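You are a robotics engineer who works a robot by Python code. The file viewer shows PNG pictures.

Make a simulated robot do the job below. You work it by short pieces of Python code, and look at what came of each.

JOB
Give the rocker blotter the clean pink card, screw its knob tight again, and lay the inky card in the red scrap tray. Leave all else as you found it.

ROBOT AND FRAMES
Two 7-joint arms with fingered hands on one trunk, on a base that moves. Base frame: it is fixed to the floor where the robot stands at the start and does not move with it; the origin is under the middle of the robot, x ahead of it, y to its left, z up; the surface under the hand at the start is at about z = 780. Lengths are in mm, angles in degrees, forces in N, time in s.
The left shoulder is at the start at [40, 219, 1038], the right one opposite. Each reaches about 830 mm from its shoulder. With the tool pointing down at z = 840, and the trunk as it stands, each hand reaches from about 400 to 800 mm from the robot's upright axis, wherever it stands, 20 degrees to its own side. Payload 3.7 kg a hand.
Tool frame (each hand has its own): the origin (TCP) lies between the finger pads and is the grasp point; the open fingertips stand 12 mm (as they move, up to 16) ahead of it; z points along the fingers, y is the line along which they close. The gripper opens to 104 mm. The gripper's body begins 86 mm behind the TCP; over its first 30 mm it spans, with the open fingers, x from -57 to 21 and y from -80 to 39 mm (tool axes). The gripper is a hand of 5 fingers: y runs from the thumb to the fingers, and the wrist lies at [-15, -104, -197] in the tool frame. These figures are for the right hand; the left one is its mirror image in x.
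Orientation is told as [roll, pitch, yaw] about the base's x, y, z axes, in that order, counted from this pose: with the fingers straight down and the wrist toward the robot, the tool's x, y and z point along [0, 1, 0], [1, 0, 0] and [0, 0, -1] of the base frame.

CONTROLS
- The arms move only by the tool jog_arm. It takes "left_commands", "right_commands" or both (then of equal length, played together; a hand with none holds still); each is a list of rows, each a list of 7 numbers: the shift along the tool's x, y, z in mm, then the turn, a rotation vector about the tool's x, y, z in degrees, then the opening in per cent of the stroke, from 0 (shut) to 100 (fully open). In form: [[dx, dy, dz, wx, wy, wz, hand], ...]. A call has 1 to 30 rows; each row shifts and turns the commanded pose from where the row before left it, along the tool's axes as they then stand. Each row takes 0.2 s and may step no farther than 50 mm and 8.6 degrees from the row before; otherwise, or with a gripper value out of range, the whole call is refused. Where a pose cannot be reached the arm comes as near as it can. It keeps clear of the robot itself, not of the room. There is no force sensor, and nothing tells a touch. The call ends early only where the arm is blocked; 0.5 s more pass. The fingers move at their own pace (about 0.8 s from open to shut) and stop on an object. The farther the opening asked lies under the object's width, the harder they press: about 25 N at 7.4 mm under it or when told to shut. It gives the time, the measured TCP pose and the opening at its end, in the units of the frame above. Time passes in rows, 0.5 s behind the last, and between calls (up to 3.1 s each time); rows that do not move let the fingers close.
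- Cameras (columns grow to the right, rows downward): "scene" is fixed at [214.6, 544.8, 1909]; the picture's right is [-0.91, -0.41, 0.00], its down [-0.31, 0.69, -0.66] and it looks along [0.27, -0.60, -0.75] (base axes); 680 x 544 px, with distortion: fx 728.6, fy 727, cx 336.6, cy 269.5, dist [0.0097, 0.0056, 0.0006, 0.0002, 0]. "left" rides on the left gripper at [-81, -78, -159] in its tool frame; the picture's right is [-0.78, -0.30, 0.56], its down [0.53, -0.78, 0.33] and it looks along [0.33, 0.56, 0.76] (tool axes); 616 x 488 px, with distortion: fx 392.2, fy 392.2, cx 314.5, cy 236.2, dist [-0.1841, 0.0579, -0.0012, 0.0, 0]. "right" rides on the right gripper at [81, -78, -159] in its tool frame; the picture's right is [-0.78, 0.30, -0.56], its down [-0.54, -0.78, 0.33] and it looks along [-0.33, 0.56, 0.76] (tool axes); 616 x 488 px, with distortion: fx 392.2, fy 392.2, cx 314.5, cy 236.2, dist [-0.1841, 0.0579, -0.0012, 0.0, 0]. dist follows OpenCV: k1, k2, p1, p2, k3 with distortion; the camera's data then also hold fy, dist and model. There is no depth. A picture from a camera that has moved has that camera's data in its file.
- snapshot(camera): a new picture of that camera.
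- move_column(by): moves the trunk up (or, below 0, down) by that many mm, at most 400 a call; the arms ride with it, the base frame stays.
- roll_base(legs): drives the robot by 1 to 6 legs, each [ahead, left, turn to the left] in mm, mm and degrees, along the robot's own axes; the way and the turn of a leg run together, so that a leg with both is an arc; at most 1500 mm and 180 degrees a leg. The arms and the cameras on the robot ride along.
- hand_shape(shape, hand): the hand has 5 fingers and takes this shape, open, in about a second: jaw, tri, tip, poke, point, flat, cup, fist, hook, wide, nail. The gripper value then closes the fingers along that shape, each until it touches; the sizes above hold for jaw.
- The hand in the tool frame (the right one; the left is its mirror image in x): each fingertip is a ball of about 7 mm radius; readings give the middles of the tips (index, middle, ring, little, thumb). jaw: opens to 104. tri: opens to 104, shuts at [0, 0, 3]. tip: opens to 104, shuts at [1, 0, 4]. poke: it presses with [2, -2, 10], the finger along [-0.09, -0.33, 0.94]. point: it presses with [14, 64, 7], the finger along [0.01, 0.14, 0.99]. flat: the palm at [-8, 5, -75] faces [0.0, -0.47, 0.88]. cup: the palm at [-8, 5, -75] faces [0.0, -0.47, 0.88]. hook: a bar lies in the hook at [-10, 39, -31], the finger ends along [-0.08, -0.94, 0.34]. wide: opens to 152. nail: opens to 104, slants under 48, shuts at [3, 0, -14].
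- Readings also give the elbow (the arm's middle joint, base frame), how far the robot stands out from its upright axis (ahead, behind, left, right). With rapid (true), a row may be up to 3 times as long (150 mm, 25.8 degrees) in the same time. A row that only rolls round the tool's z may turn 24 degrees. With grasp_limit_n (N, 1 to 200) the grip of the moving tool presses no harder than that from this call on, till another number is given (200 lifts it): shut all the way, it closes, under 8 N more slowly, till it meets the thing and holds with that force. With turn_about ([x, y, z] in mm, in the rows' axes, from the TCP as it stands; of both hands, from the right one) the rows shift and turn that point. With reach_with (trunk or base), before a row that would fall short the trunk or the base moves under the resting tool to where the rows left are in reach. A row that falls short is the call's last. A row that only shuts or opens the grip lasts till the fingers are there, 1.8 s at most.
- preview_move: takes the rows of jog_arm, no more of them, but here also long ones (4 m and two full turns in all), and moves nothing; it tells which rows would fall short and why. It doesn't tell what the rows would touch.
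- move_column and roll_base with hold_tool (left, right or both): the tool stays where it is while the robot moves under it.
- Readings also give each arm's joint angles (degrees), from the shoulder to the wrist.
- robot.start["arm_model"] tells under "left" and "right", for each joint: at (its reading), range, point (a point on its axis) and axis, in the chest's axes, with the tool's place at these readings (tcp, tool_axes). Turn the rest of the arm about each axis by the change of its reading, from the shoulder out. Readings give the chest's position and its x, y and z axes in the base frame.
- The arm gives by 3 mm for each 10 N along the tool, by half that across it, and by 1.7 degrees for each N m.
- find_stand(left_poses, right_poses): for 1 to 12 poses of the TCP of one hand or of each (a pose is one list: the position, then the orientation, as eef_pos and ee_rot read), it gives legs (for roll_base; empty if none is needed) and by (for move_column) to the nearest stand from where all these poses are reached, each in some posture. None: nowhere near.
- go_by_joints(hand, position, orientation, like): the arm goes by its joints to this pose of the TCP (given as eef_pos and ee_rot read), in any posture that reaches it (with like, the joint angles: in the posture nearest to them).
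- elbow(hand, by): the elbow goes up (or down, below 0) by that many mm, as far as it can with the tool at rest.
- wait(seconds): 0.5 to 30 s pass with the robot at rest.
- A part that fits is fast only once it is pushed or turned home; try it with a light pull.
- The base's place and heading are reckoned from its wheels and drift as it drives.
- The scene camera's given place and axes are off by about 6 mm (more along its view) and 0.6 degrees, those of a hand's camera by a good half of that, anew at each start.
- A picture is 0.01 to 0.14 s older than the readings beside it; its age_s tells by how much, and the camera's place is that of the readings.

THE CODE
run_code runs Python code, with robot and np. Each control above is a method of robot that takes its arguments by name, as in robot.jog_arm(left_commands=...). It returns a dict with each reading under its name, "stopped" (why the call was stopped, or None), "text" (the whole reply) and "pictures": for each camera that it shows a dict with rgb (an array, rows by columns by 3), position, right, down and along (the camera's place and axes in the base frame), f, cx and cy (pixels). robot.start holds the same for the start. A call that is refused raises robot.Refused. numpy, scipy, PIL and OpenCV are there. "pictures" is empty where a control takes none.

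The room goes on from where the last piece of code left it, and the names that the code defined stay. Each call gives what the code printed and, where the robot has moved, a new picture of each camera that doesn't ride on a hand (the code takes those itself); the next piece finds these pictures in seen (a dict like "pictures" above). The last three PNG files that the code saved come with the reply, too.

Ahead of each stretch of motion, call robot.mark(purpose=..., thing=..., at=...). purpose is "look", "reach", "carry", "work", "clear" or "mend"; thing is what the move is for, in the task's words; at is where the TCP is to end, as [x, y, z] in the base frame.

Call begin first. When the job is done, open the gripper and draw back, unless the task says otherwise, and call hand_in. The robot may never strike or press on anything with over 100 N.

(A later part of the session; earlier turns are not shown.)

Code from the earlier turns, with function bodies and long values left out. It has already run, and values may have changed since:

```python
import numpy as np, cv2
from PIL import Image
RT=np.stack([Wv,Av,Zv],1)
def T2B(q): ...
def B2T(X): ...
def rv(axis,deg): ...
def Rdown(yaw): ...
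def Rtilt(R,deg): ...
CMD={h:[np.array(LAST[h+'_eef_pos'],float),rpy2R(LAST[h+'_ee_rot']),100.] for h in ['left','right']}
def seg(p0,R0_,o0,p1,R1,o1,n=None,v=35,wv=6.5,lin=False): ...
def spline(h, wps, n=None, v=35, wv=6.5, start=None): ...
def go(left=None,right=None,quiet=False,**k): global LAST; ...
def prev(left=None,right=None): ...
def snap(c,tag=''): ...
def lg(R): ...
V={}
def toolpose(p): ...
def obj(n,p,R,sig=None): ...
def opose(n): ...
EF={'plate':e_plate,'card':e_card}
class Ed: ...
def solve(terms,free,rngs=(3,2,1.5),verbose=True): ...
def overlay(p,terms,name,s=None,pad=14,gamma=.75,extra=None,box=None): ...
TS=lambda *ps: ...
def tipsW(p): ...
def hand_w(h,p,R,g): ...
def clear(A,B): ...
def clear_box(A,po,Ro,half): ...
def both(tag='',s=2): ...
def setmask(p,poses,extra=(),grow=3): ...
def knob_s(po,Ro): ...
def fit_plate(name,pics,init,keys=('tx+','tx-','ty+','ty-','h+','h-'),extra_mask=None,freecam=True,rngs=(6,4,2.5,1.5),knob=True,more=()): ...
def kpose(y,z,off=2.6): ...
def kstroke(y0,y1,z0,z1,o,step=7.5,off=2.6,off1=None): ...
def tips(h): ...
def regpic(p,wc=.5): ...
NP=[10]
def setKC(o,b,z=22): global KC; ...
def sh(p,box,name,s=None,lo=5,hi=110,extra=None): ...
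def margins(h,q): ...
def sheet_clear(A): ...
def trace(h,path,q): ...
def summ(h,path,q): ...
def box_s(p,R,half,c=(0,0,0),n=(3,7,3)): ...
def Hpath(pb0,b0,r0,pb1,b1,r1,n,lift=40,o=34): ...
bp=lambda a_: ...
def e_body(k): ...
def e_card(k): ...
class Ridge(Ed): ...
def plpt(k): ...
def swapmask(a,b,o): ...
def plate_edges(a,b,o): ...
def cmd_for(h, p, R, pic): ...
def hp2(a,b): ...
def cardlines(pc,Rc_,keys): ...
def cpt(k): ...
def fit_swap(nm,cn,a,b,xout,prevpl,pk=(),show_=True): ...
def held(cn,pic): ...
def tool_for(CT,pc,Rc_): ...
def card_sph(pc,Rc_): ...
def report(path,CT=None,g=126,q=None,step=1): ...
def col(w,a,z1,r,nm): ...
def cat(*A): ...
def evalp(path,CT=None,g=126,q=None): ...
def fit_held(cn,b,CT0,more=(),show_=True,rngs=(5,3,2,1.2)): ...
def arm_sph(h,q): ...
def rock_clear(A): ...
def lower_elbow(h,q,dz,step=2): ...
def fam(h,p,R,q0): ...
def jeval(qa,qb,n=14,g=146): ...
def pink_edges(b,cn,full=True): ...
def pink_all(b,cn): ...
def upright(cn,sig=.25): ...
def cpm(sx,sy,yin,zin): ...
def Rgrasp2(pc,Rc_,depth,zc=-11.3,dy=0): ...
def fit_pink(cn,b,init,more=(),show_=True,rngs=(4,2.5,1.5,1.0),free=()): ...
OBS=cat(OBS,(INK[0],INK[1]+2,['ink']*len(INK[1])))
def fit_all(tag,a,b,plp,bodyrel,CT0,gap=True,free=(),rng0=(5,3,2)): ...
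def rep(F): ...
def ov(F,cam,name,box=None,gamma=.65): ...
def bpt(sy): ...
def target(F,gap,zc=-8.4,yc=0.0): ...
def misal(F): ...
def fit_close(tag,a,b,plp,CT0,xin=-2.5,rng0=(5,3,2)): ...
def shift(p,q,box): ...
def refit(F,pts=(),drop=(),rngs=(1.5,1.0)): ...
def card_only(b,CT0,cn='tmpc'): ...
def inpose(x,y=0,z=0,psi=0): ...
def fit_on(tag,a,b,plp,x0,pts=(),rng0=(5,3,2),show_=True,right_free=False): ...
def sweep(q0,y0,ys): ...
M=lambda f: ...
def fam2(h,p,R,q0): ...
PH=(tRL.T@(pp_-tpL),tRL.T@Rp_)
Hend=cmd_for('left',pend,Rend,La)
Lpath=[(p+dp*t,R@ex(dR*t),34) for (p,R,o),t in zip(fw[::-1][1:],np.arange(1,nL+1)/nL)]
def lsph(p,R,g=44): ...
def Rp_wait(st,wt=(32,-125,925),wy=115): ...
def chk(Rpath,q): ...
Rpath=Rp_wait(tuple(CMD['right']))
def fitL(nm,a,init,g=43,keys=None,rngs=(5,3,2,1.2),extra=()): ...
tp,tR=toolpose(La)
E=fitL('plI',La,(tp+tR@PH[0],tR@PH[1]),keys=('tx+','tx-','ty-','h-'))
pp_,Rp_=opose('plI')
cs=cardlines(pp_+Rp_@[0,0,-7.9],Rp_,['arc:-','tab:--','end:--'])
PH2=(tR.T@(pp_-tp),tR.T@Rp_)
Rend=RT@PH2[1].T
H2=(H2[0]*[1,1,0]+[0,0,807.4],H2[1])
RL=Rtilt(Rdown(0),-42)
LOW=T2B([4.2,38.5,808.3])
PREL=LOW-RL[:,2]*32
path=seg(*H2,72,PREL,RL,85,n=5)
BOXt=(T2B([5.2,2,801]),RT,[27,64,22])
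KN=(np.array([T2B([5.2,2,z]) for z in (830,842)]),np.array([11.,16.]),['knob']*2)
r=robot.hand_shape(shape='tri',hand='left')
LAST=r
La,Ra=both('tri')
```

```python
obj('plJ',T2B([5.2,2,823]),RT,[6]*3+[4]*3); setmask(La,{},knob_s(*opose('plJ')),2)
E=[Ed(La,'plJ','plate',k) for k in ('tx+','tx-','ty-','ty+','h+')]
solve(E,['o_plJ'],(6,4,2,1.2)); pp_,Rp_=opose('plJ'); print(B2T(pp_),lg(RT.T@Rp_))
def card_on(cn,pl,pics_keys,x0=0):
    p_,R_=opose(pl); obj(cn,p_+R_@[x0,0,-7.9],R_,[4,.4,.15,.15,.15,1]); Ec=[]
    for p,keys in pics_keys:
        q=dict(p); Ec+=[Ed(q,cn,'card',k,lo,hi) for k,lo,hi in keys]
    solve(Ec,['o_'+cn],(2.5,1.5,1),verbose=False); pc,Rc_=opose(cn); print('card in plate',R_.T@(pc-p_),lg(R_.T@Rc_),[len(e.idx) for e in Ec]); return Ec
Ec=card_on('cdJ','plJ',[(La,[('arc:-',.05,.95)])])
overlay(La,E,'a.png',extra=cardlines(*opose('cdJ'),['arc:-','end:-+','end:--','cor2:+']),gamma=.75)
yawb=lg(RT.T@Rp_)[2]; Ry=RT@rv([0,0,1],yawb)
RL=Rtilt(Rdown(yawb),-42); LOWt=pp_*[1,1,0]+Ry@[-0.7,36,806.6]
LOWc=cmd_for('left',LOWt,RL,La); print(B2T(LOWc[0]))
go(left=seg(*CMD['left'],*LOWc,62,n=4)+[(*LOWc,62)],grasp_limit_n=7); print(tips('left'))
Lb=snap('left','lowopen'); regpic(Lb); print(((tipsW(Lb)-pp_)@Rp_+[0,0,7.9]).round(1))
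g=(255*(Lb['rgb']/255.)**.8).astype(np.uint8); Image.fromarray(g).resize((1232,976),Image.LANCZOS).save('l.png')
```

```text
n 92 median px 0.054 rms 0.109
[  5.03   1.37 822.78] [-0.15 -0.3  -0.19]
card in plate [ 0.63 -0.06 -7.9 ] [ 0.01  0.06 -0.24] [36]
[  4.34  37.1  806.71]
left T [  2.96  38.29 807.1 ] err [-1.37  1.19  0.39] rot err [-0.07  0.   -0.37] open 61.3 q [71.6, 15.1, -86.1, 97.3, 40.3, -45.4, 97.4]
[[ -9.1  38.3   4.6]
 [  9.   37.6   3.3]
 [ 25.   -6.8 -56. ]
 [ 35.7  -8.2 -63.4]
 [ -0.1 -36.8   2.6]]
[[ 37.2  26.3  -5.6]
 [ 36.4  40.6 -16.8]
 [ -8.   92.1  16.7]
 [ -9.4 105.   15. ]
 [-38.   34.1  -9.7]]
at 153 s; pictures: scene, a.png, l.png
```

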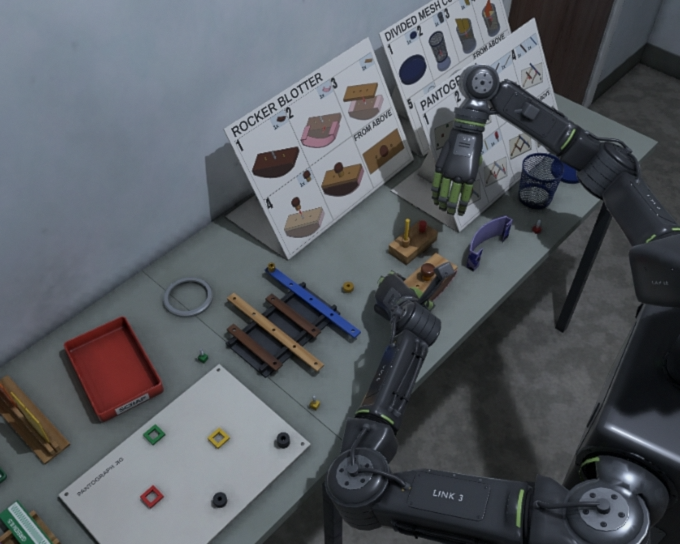

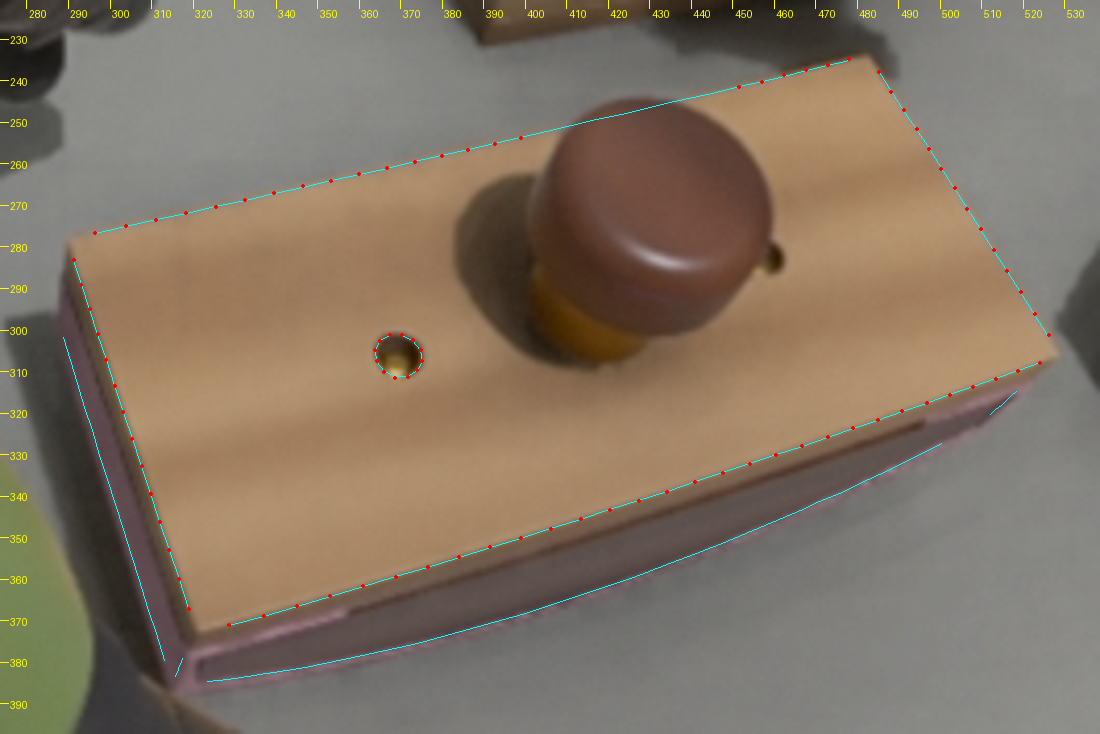

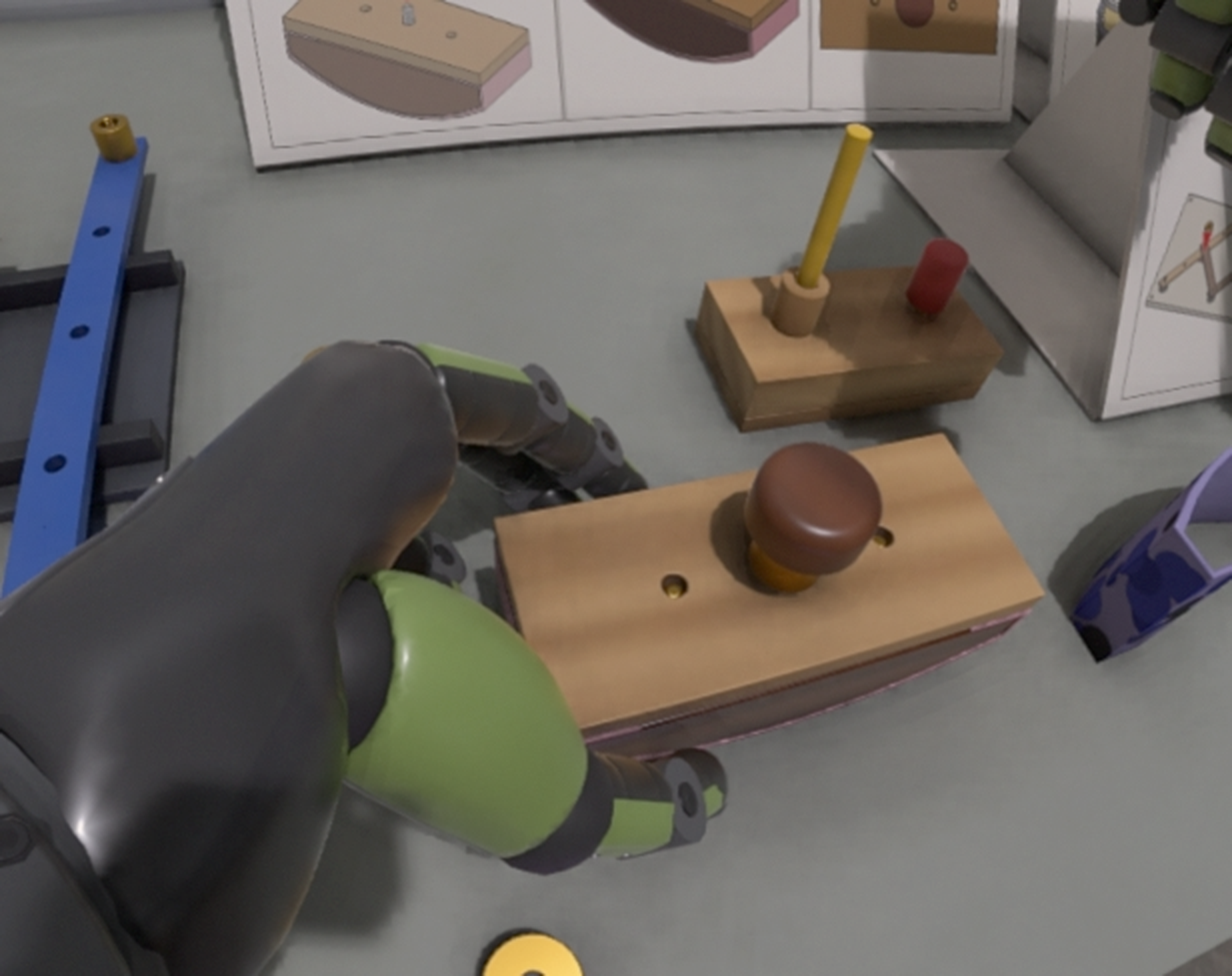

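```python
go(left=[(*LOWc,34)],grasp_limit_n=14); print(tips('left'))
La=snap('left','lowgrip'); regpic(La)
E=fitL('plK',La,opose('plJ'),g=46,keys=('tx+','tx-','ty-','ty+','h+')); pp_,Rp_=opose('plK')
Ec=card_on('cdK','plK',[(La,[('arc:-',.05,.6)])]); print(((tipsW(La)-pp_)@Rp_+[0,0,7.9]).round(1))
KC=(pp_+Rp_[:,2]*22)*[1,1,0]
Lh=hand_w('left',*toolpose(La),46); BOX=(pp_+Rp_@[0,0,-22],Rp_,[27,64,22])
ap=spline('right',[(T2B([18,-45,905]),Rdown(160),42),(*kpose(186,885,1.5),42),(*kpose(190,868,1.5),42)],v=32,wv=7.5)
m,qs=evalp(ap,None,44); print(len(ap),m.min(0).round(0),qs[-1].round(0))
LA=cat(Lh,arm_sph('left',np.array(LAST['left_joint angles'])))
st=kstroke(190,38,847.5,847.5,0,8.2,1.5); trq=trace('right',[(*kpose(190,847.5,1.5),0)]+st,qs[-1])
for (p,R,o),(q,e) in list(zip([(*kpose(190,847.5,1.5),0)]+st,trq))[::3]:
    print(round(float(lg(R@Rdown(114).T)[2]+114)),clear(hand_w('right',p,R,24),Lh),clear(hand_w('right',p,R,40),Lh)[0],clear(cat(hand_w('right',p,R,24),arm_sph('right',q)),arm_sph('left',np.array(LAST['left_joint angles'])))[0],clear(arm_sph('right',q),Lh)[0],clear(hand_w('right',p,R,40),OBS)[0],sheet_clear(cat(hand_w('right',p,R,40),arm_sph('right',q))),round(margins('right',q)))
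r=prev(right=ap+[(*kpose(190,847.5,1.5),42),(*kpose(115,847.5,1.5),42),(*kpose(38,847.5,1.5),42),(*kpose(115,847.5,1.5),42),(*kpose(190,847.5,1.5),42)])
```

```text
left T [  3.98  37.47 805.3 ] err [-0.36  0.37 -1.41] rot err [-0.07 -0.1  -0.37] open 48.7 q [71.5, 15.0, -86.1, 97.4, 40.2, -45.5, 97.4]
[[ -9.   32.2   4.6]
 [  9.2  32.3   2.5]
 [ 24.9  -6.4 -59.7]
 [ 36.1  -6.1 -65.6]
 [ -0.1 -31.9   2.9]]
n 61 median px 0.053 rms 0.139
plK [  3.61   1.34 823.04] [ 0.13 -0.22  0.78]
card in plate [ 0.7 -0.  -7.9] [ 0.   -0.01 -0.45] [22]
[[ 33.1  25.4  -6.4]
 [ 33.4  40.2 -17.1]
 [ -4.4  94.4  18.4]
 [ -3.9 106.6  15.2]
 [-30.9  34.1 -10.8]]
11 [ 7. -0. 24. 34. 46. 82.] [ 107.   26. -119.   67.  135. -108. -142.]
190 (np.float64(17.5), 'little', 'thumb') 18.0 104.7 108.8 65.0 205.0 8
166 (np.float64(14.4), 'little', 'thumb') 10.5 108.0 135.2 57.8 143.0 13
142 (np.float64(15.2), 'little', 'index') 15.0 116.7 155.3 57.8 121.0 20
118 (np.float64(12.4), 'little', 'index') 8.3 128.7 162.0 65.9 116.0 31
94 (np.float64(18.7), 'ring', 'index') 13.4 127.0 153.7 71.8 126.0 43
70 (np.float64(24.7), 'middle', 'index') 18.5 129.9 136.4 65.9 161.0 36
46 (np.float64(26.5), 'index', 'index') 19.9 128.3 111.0 47.9 204.0 26
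every row is in reach
right fingertips at the last pose, as now bent (base frame): [[402.0, -354.0, 844.0], [405.0, -337.0, 844.0], [406.0, -321.0, 848.0], [407.0, -306.0, 860.0], [459.0, -356.0, 845.0]]
at 155 s; pictures: scene
```

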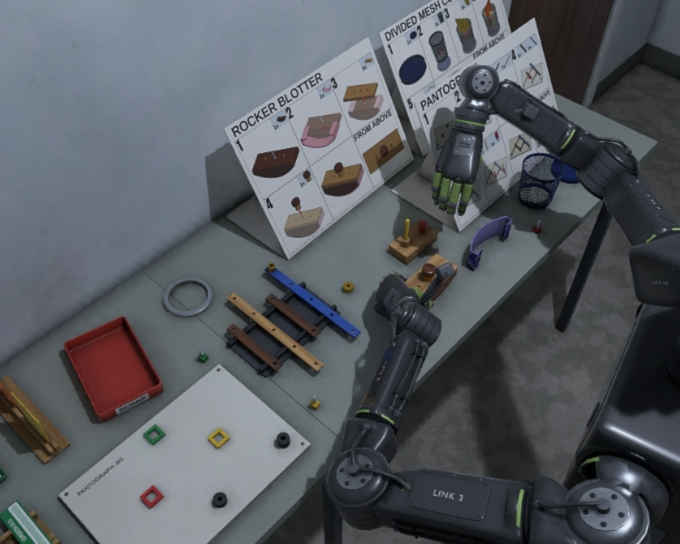

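```python
robot.mark(purpose='reach',thing='knob',at=kpose(190,847.5,1.5)[0].tolist())
path=spline('right',[(T2B([18,-45,905]),Rdown(160),42),(*kpose(186,885,1.5),42),(*kpose(190,866,1.5),40),(*kpose(190,847.5,1.5),40)],v=32,wv=7.5)
go(right=path,grasp_limit_n=7); print(tips('right'))
La,Ra=both('knob0')
```

```text
right T [  2.56  -0.41 847.8 ] err [-1.22 -0.23  0.3 ] rot err [ 0.16  0.23 -0.  ] open 42.1 q [97.9, 29.3, -103.6, 68.4, 124.6, -111.6, -137.0]
[[  6.3  27.    4. ]
 [-11.3  28.2   4. ]
 [-27.5  29.3   0.6]
 [-41.8  29.6 -11.6]
 [  0.3 -29.    2.9]]
at 157 s; pictures: scene, l.png, r.png
```

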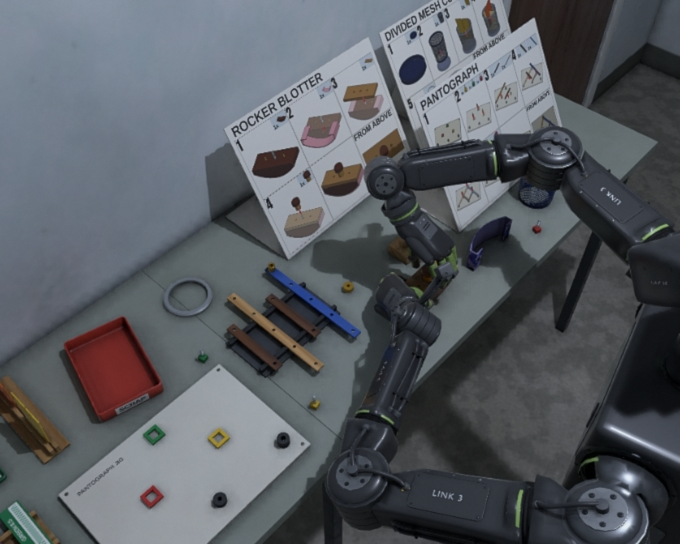

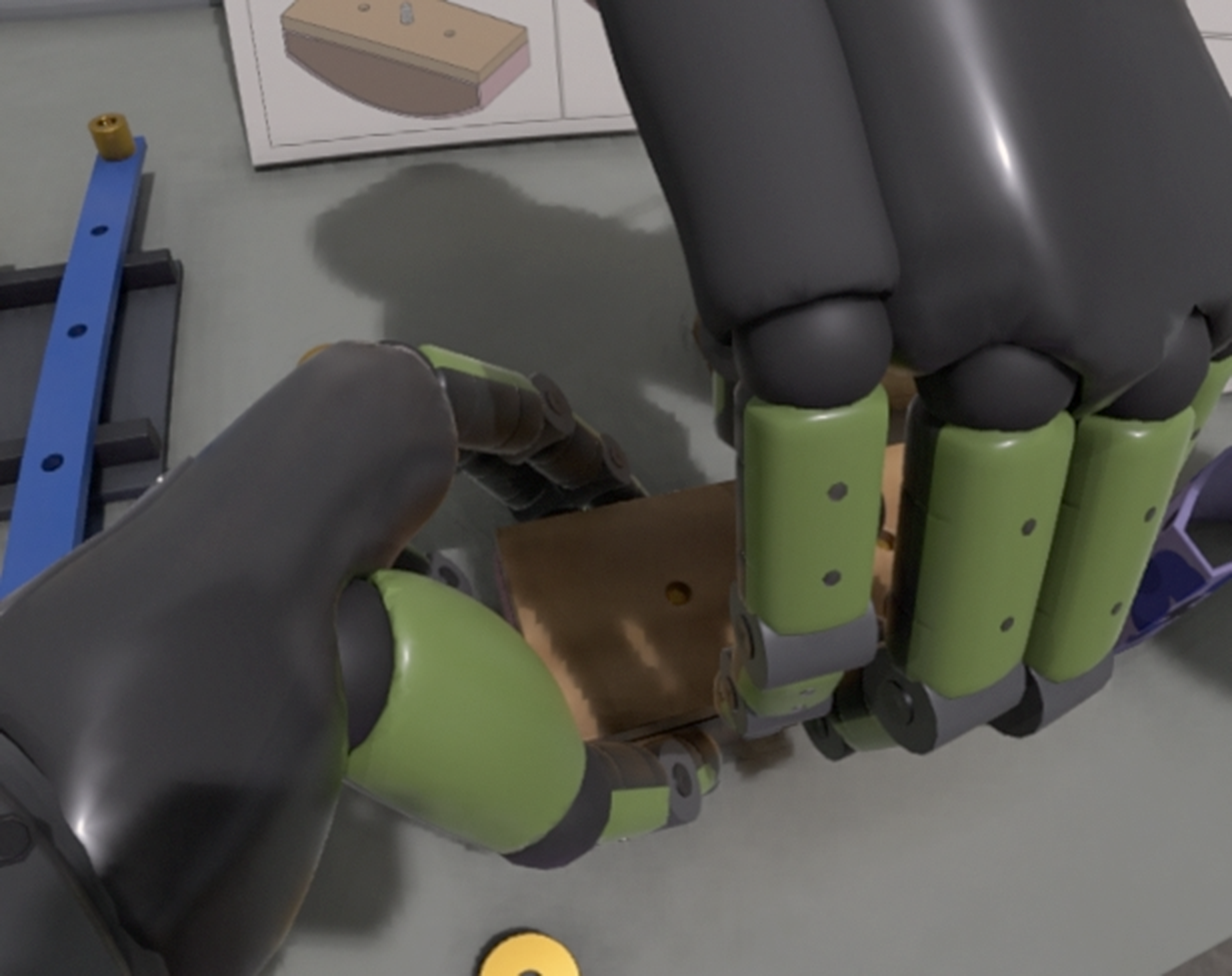

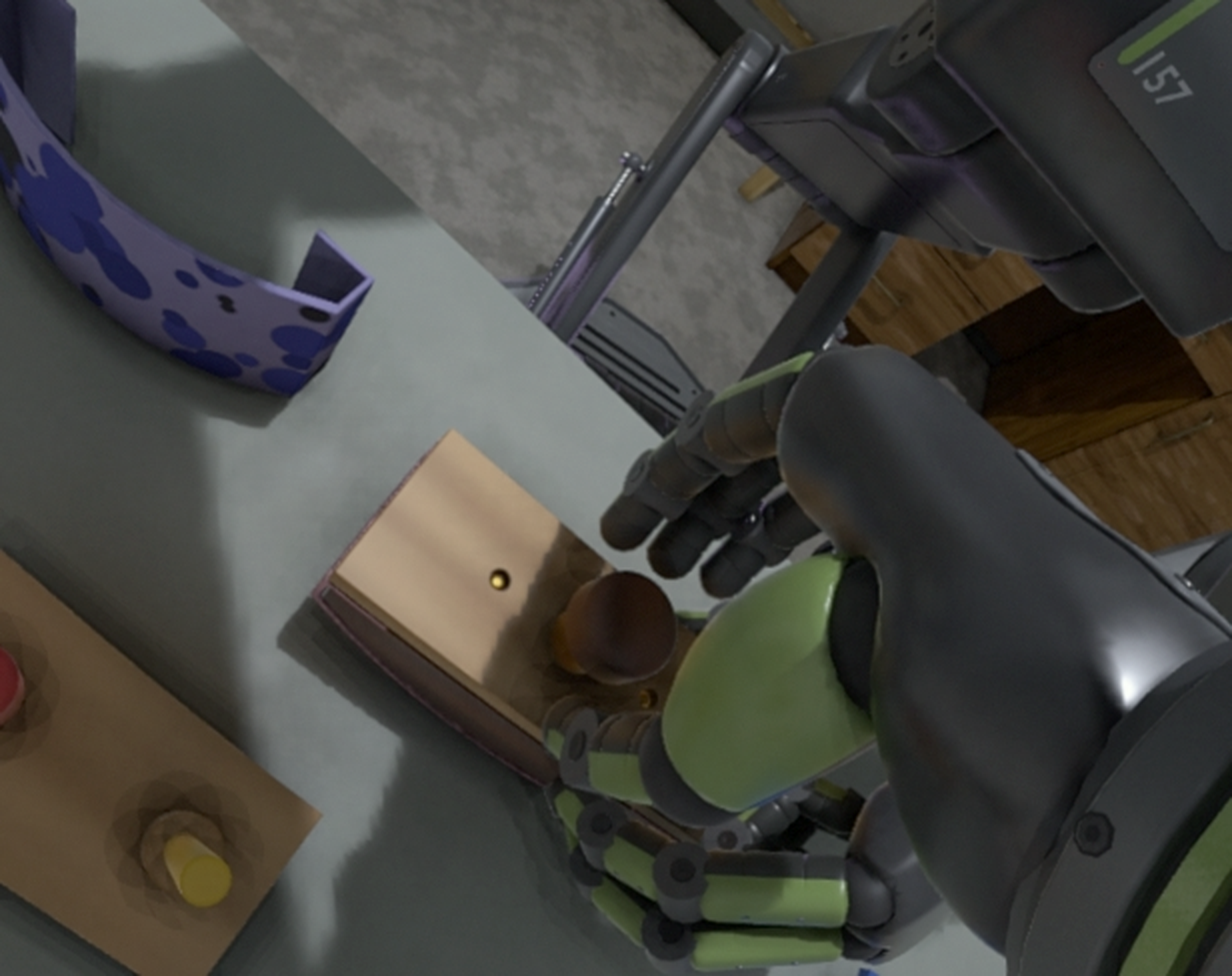

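```python
lastpl='plK'; NP[0]=60
def state2(a,b,rngs=(6,4,2,1.2),show_=False):
    global lastpl
    import io,contextlib
    NP[0]+=1; nm='pl%d'%NP[0]
    with contextlib.redirect_stdout(io.StringIO()):
        E=fit_plate(nm,[a,b],opose(lastpl),rngs=rngs,keys=('tx+','tx-','ty+','ty-','h-','h+'))
    lastpl=nm; p_,R_=opose(nm); tp,tR=toolpose(b); k=tR.T@(p_+R_[:,2]*22-tp); T_=np.array(b['rd']['right_fingertips'])
    al=np.degrees(np.arctan2(T_[4][0]-k[0],k[1]-T_[4][1])); c={}; r_=np.concatenate([t.res(c)*t.sig for t in E])
    print(nm,'plate',B2T(p_),lg(RT.T@R_),'knob',k,'tips',T_[[0,1,4]].tolist(),'alpha %.1f'%al,'open',b['rd']['right_opening'],'n',len(r_),'med',np.median(np.abs(r_)).round(2))
    if show_: overlay(a,E,'a.png',gamma=.7); overlay(b,E,'b.png',gamma=.7)
    return E,k
E,k=state2(La,Ra,show_=True); setKC(lastpl,Ra)
```

```text
pl61 plate [  3.1    1.66 822.63] [0.38 0.33 0.66] knob [-1.93 -0.37  3.46] tips [[6.3, 27.0, 4.0], [-11.3, 28.2, 4.0], [0.3, -29.0, 2.9]] alpha 4.5 open 42.1 n 75 med 0.09
KC [3.8  1.79 0.  ]
at 157 s; pictures: a.png, b.png
```

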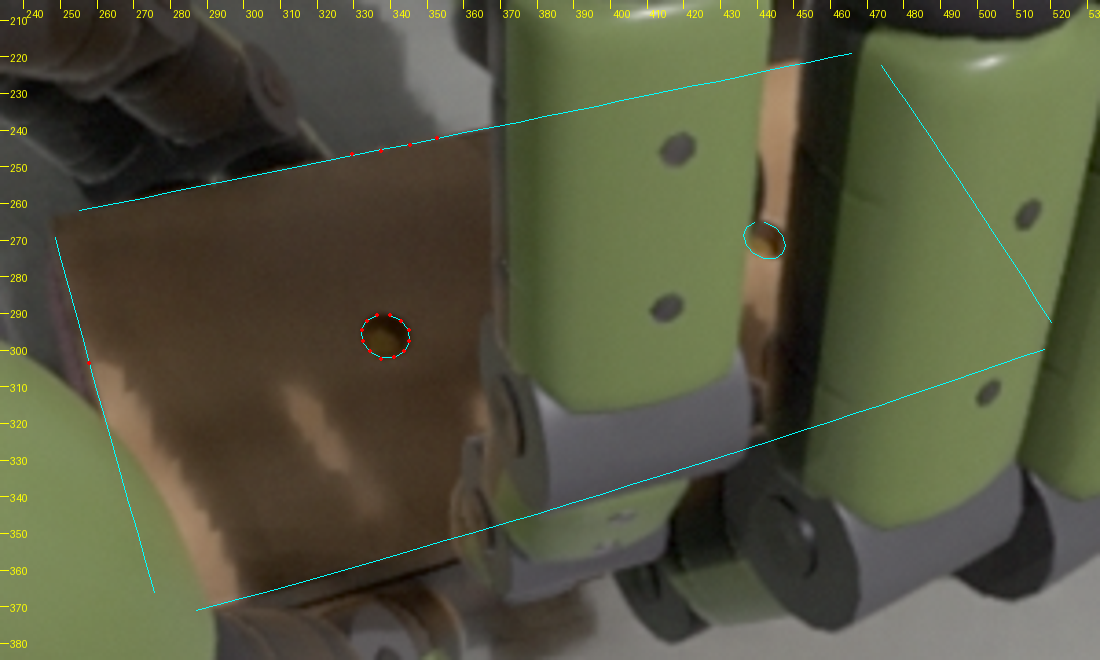

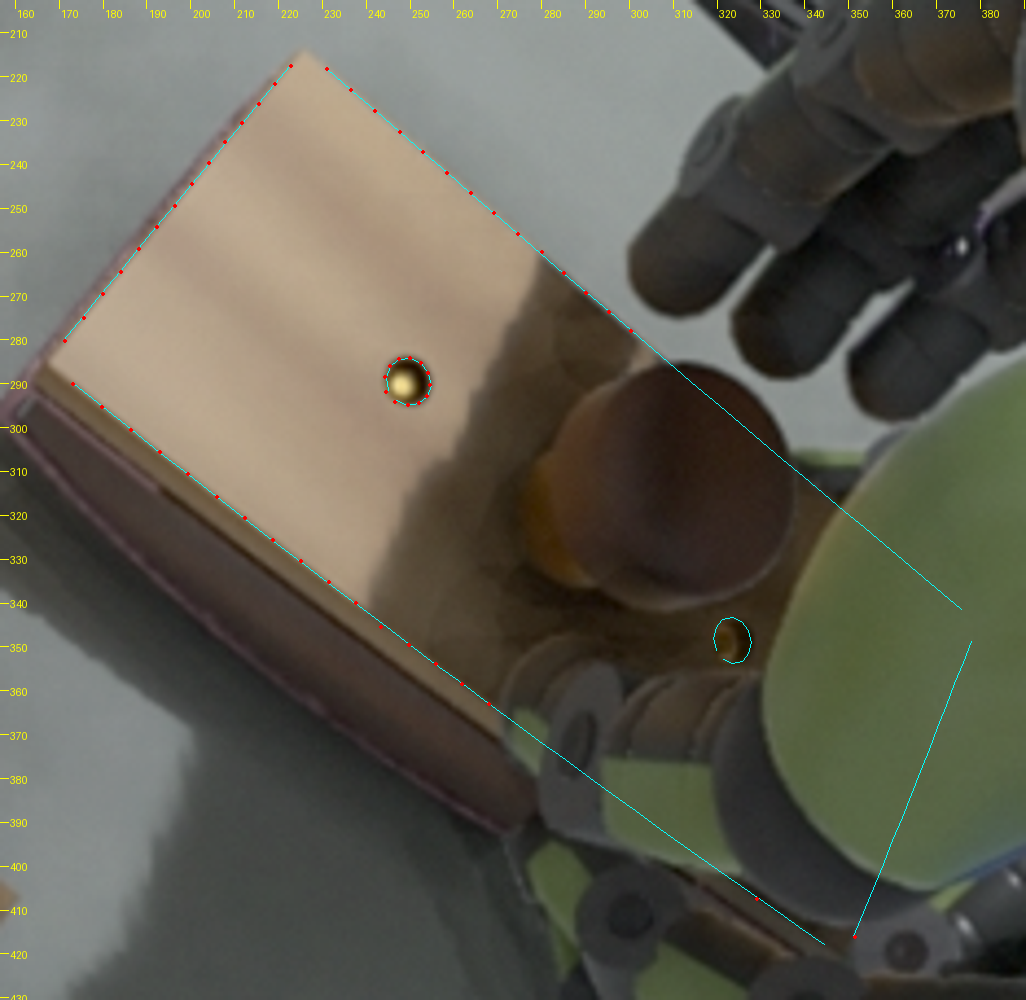

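```python
robot.mark(purpose='work',thing='knob',at=kpose(38,847.5,1.8)[0].tolist())
ZK=847.4
go(right=[(*kpose(190,ZK,1.9),0)]+kstroke(190,38,ZK,ZK-.2,0,8.2,1.9),grasp_limit_n=7)
La,Ra=both('tight1'); E,k=state2(La,Ra)
```

```text
right T [  2.56   3.38 848.2 ] err [-0.06  0.09  1.  ] rot err [ 0.04 -0.22  0.1 ] open 19.4 q [118.2, 59.9, -123.4, 120.8, 72.5, -45.3, 42.7]
pl62 plate [  2.65   1.26 822.47] [-0.98 -0.59 -0.97] knob [-1.72 -0.67  3.39] tips [[5.8, 15.5, 4.0], [-10.8, 15.2, 4.7], [-0.7, -19.0, 2.4]] alpha 3.2 open 19.4 n 65 med 0.17
at 163 s; pictures: scene, l.png, r.png
```

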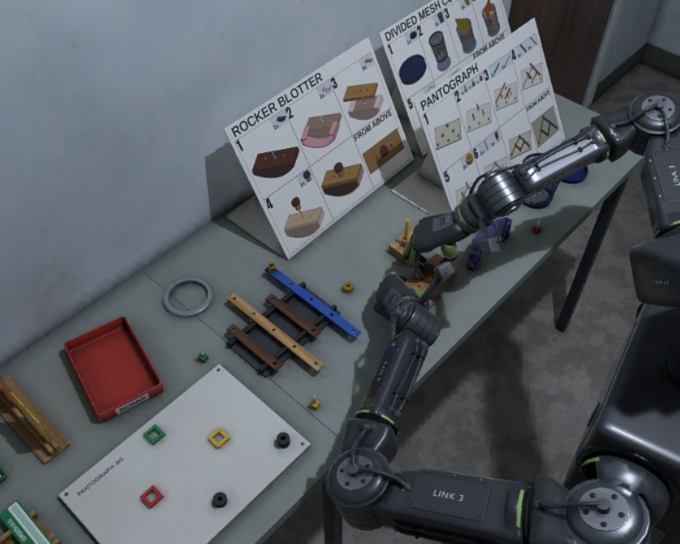

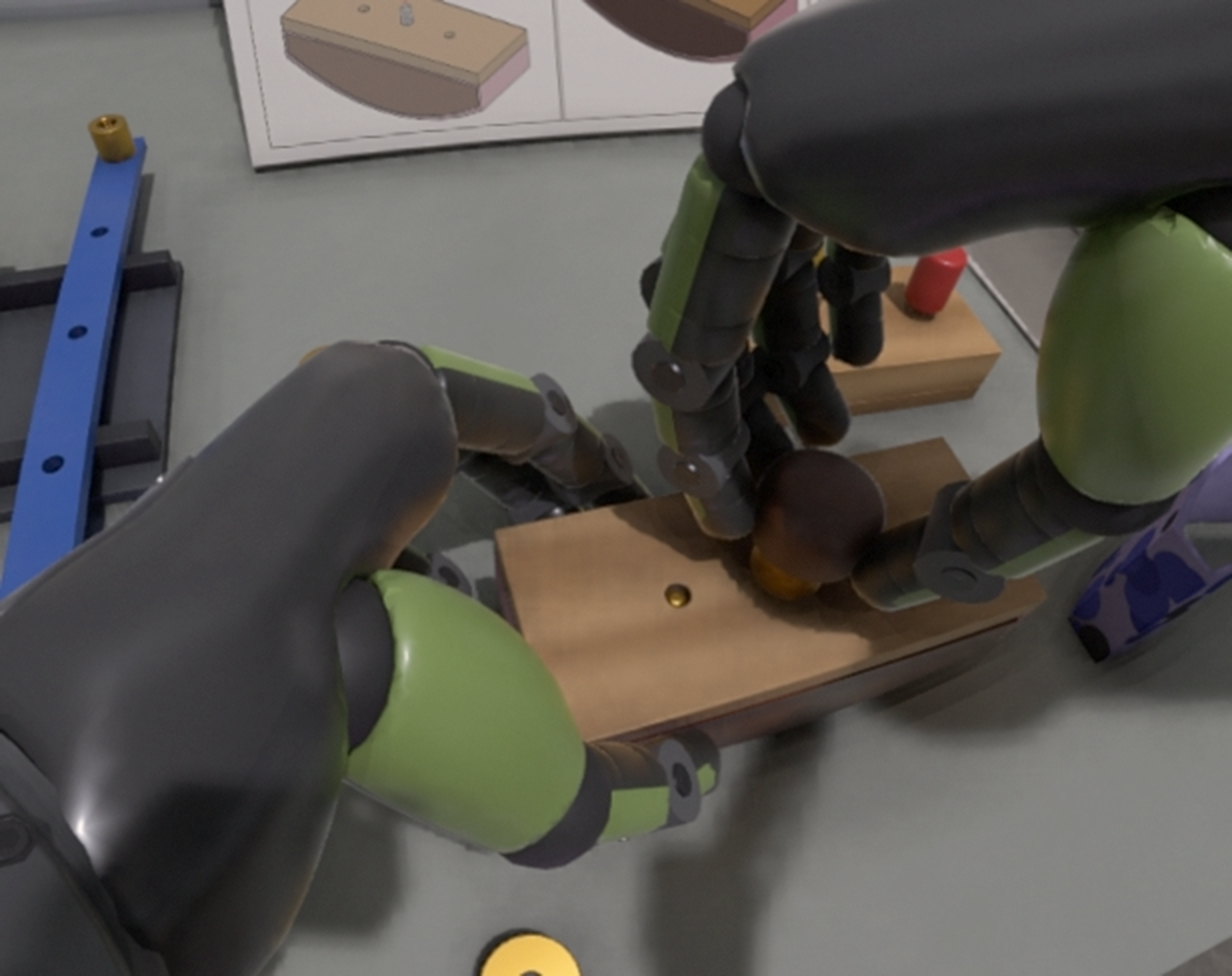

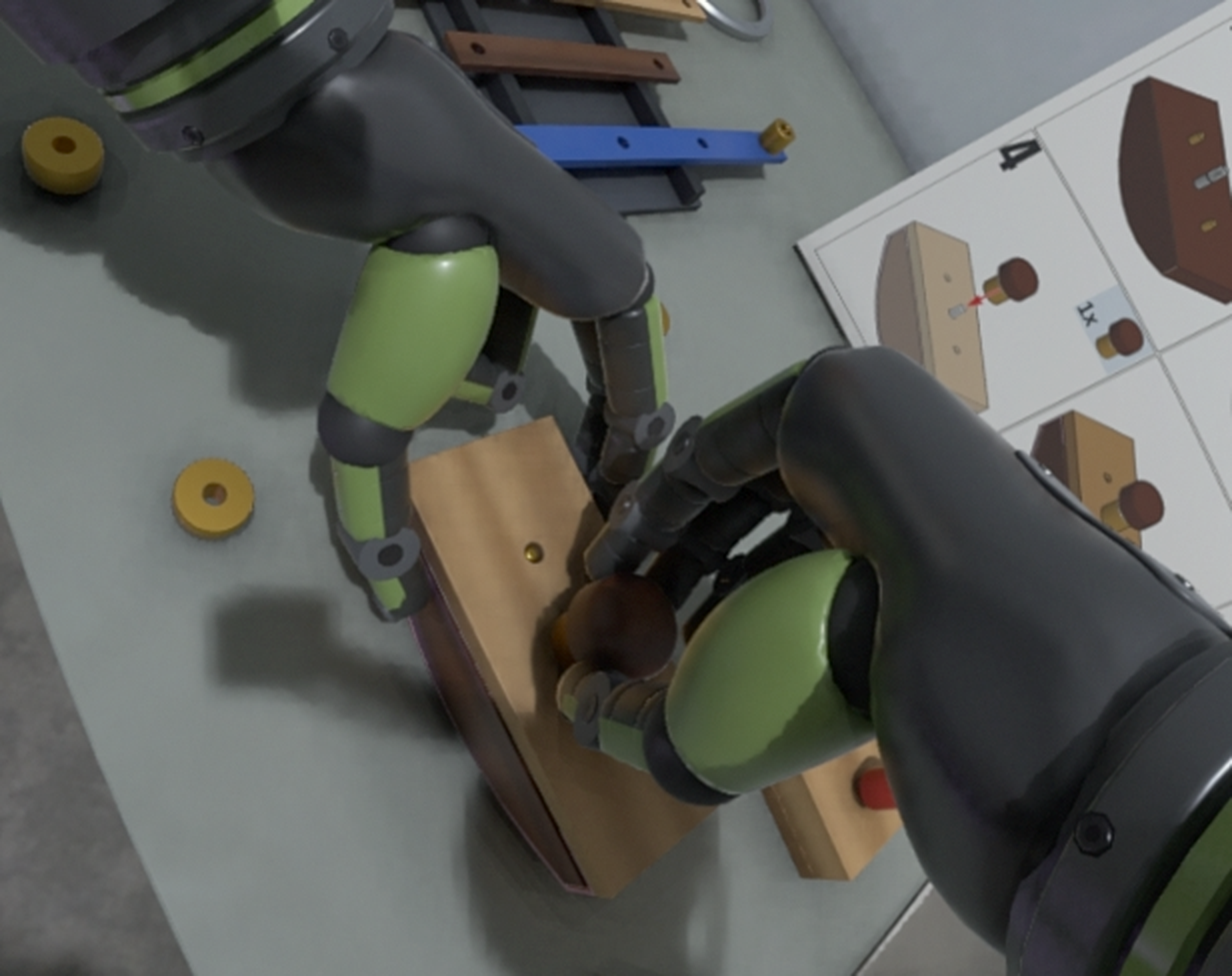

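```python
p_,R_=opose(lastpl)
ex0=cardlines(p_+R_@[0,0,-7.9],R_,['arc:-','tab:--','tab:-+','end:--'])
sh(La,(285,285,535,385),'a.png',hi=150); sh(Ra,(195,260,320,455),'b.png',hi=130)
overlay(Ra,[],'c.png',extra=ex0,box=(195,260,320,455),gamma=.6)
```

```text
at 163 s; pictures: a.png, b.png, c.png
```

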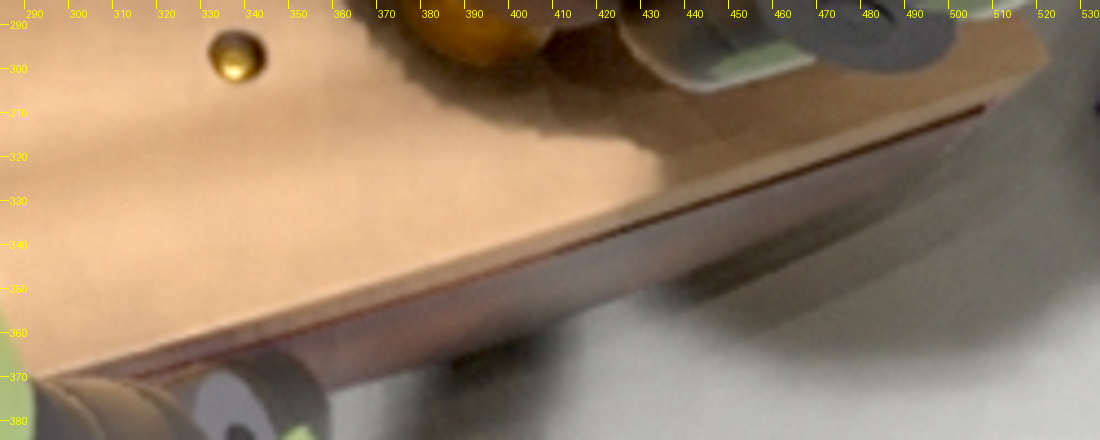

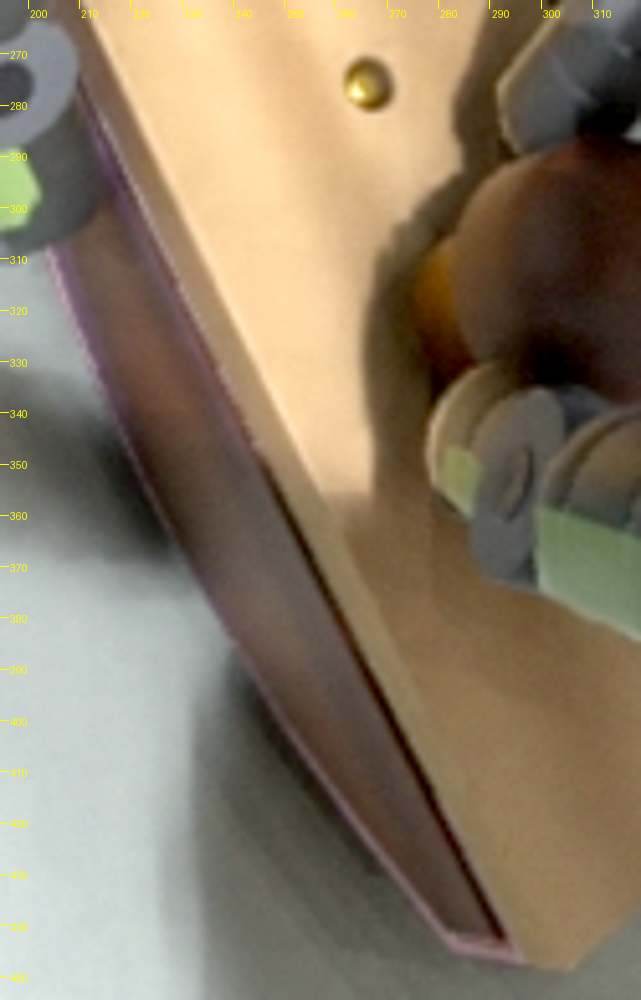

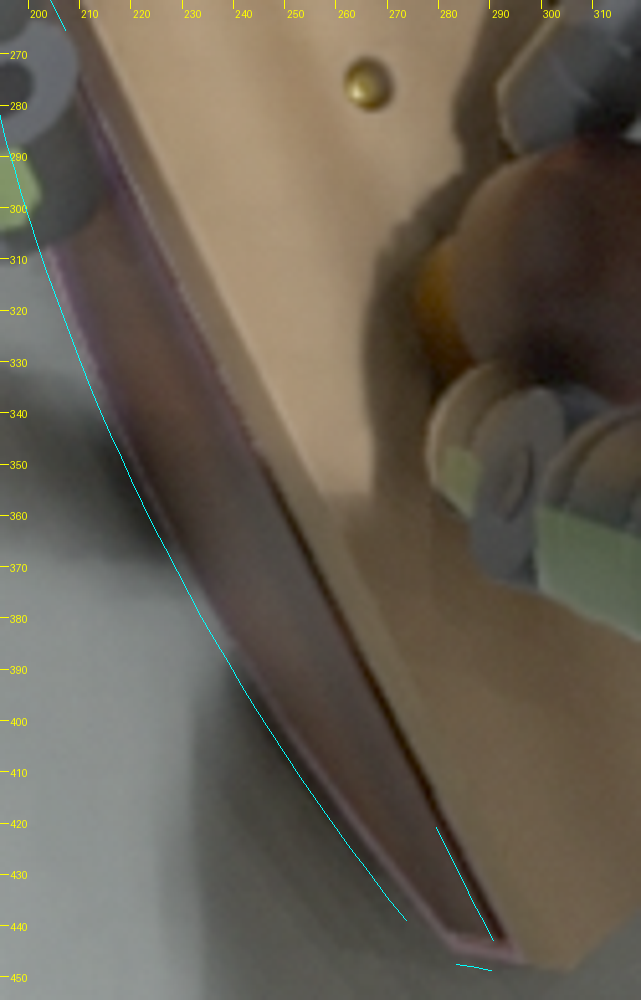

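```python
def fit38(a,b,init,show_=True):
    global lastpl
    NP[0]+=1; nm='pl%d'%NP[0]; obj(nm,*init,[5]*3+[4]*3)
    P_=hp2(a,b)
    for p in (a,b): setmask(p,P_,knob_s(*init),1.5)
    aa=dict(a); aa.pop('mask'); bb=dict(b); bb.pop('mask')
    E=[Ed(aa,nm,'plate','tx+',.68,.97),Ed(aa,nm,'plate','ty+',.55,1),Ed(aa,nm,'plate','tx-',.32,.9),Ed(aa,nm,'plate','h+'),Ed(aa,nm,'plate','tx+',0,.12),Ed(aa,nm,'plate','ty-',.8,1),
       Ed(bb,nm,'plate','tx-',.03,.85),Ed(bb,nm,'plate','ty+',.1,1),Ed(bb,nm,'plate','ty-',0,.6),Ed(bb,nm,'plate','tx+',.75,1),Ed(bb,nm,'plate','h+')]
    solve(E,['o_'+nm]+TS(a,b),(3,2,1.2,1)); lastpl=nm; p_,R_=opose(nm); print(nm,B2T(p_),lg(RT.T@R_))
    cn='cd'+nm; obj(cn,p_+R_@[1,0,-7.9],R_,[4,.3,.15,.1,.1,1.5])
    Ec=[Ed(bb,cn,'card','arc:-',.0,.68,thr=.01),Ed(bb,cn,'card','end:--',thr=.01)]
    solve(Ec,['o_'+cn],(3,1.5,1),verbose=False); pc,Rc_=opose(cn); d=R_.T@(pc-p_); w=lg(R_.T@Rc_)
    print('card in plate',d,w,'x at right/left end',round(d[0]+np.radians(w[2])*64,2),round(d[0]-np.radians(w[2])*64,2),[len(e.idx) for e in Ec])
    if show_: overlay(bb,E+Ec,'a.png',gamma=.6,box=(190,195,370,460)); overlay(aa,E,'b.png',gamma=.7)
    return d,w
d,w=fit38(La,Ra,opose('pl62'))
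```

```text
n 111 median px 0.094 rms 0.194
pl63 [  3.38   0.89 822.63] [ 0.1  -0.63  0.86]
card in plate [ 1.16 -0.11 -7.89] [-0.    0.   -1.32] x at right/left end -0.32 2.63 [27, 6]
at 163 s; pictures: a.png, b.png
```

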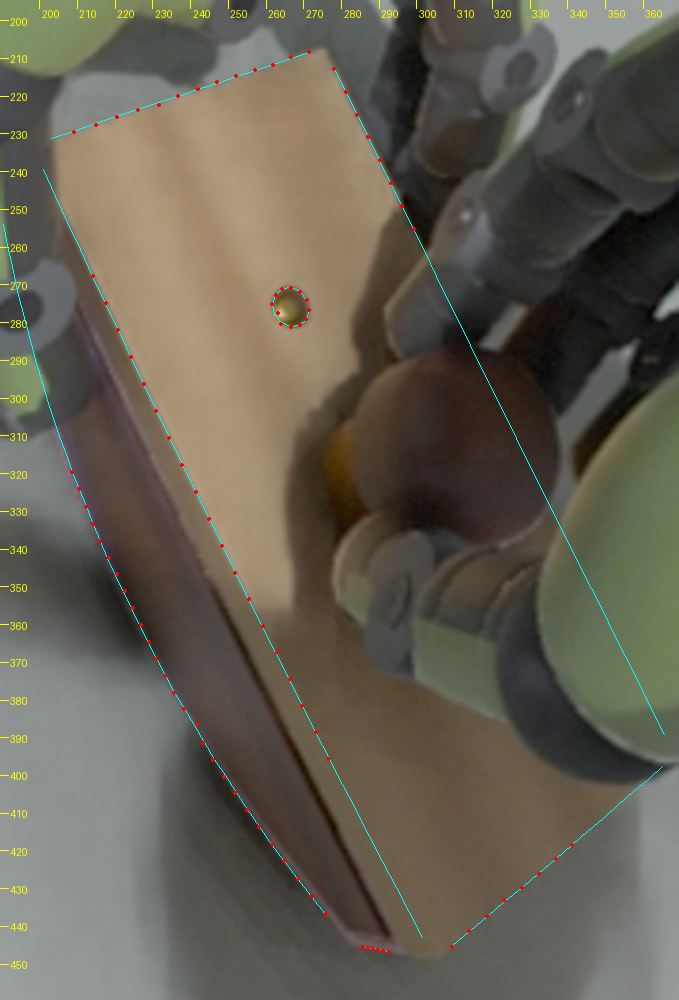

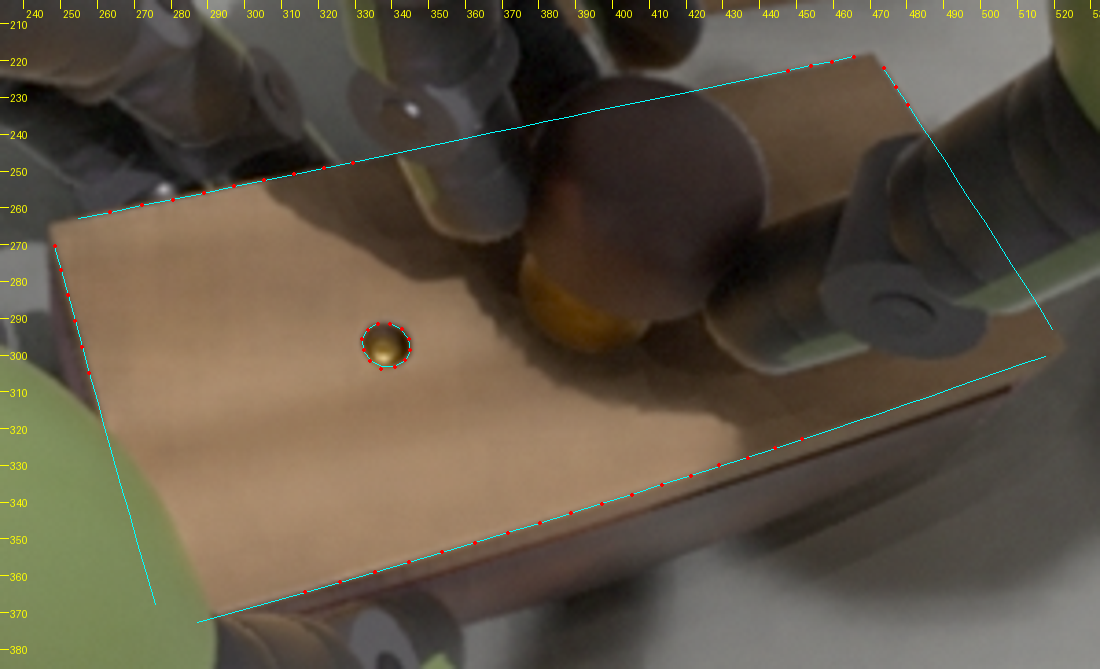

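```python
p_,R_=opose(lastpl)
def pl_lines(p_,R_,keys): return [p_+EF['plate'](k)[0]@R_.T for k in keys]
hl,hw,he,D,tl,t=V['card']
def outline(x0=0):
    c=p_+R_@[x0,0,-7.85]; X=lambda y,z:c+R_@[-hw,y,z]
    return [np.array([X(-hl+tl,0),X(-hl,0),X(-hl,-he)]),np.array([X(-hl+tl,-t),X(-hl+t,-t),X(-hl+t,-he+1)]),c+EF['card']('arc:-')[0]@R_.T,np.array([p_+R_@v for v in([-26.8,-40,-7.8],[-26.8,-63.7,-7.8],[-26.8,-63.7,0],[-26.8,-40,0])])]
sh(Ra,(262,405,312,455),'a.png',hi=130,extra=outline()); sh(La,(470,285,530,335),'b.png',hi=150,extra=outline()); sh(La,(300,330,420,390),'c.png',hi=150,extra=outline())
```

```text
at 163 s; pictures: a.png, b.png, c.png
```

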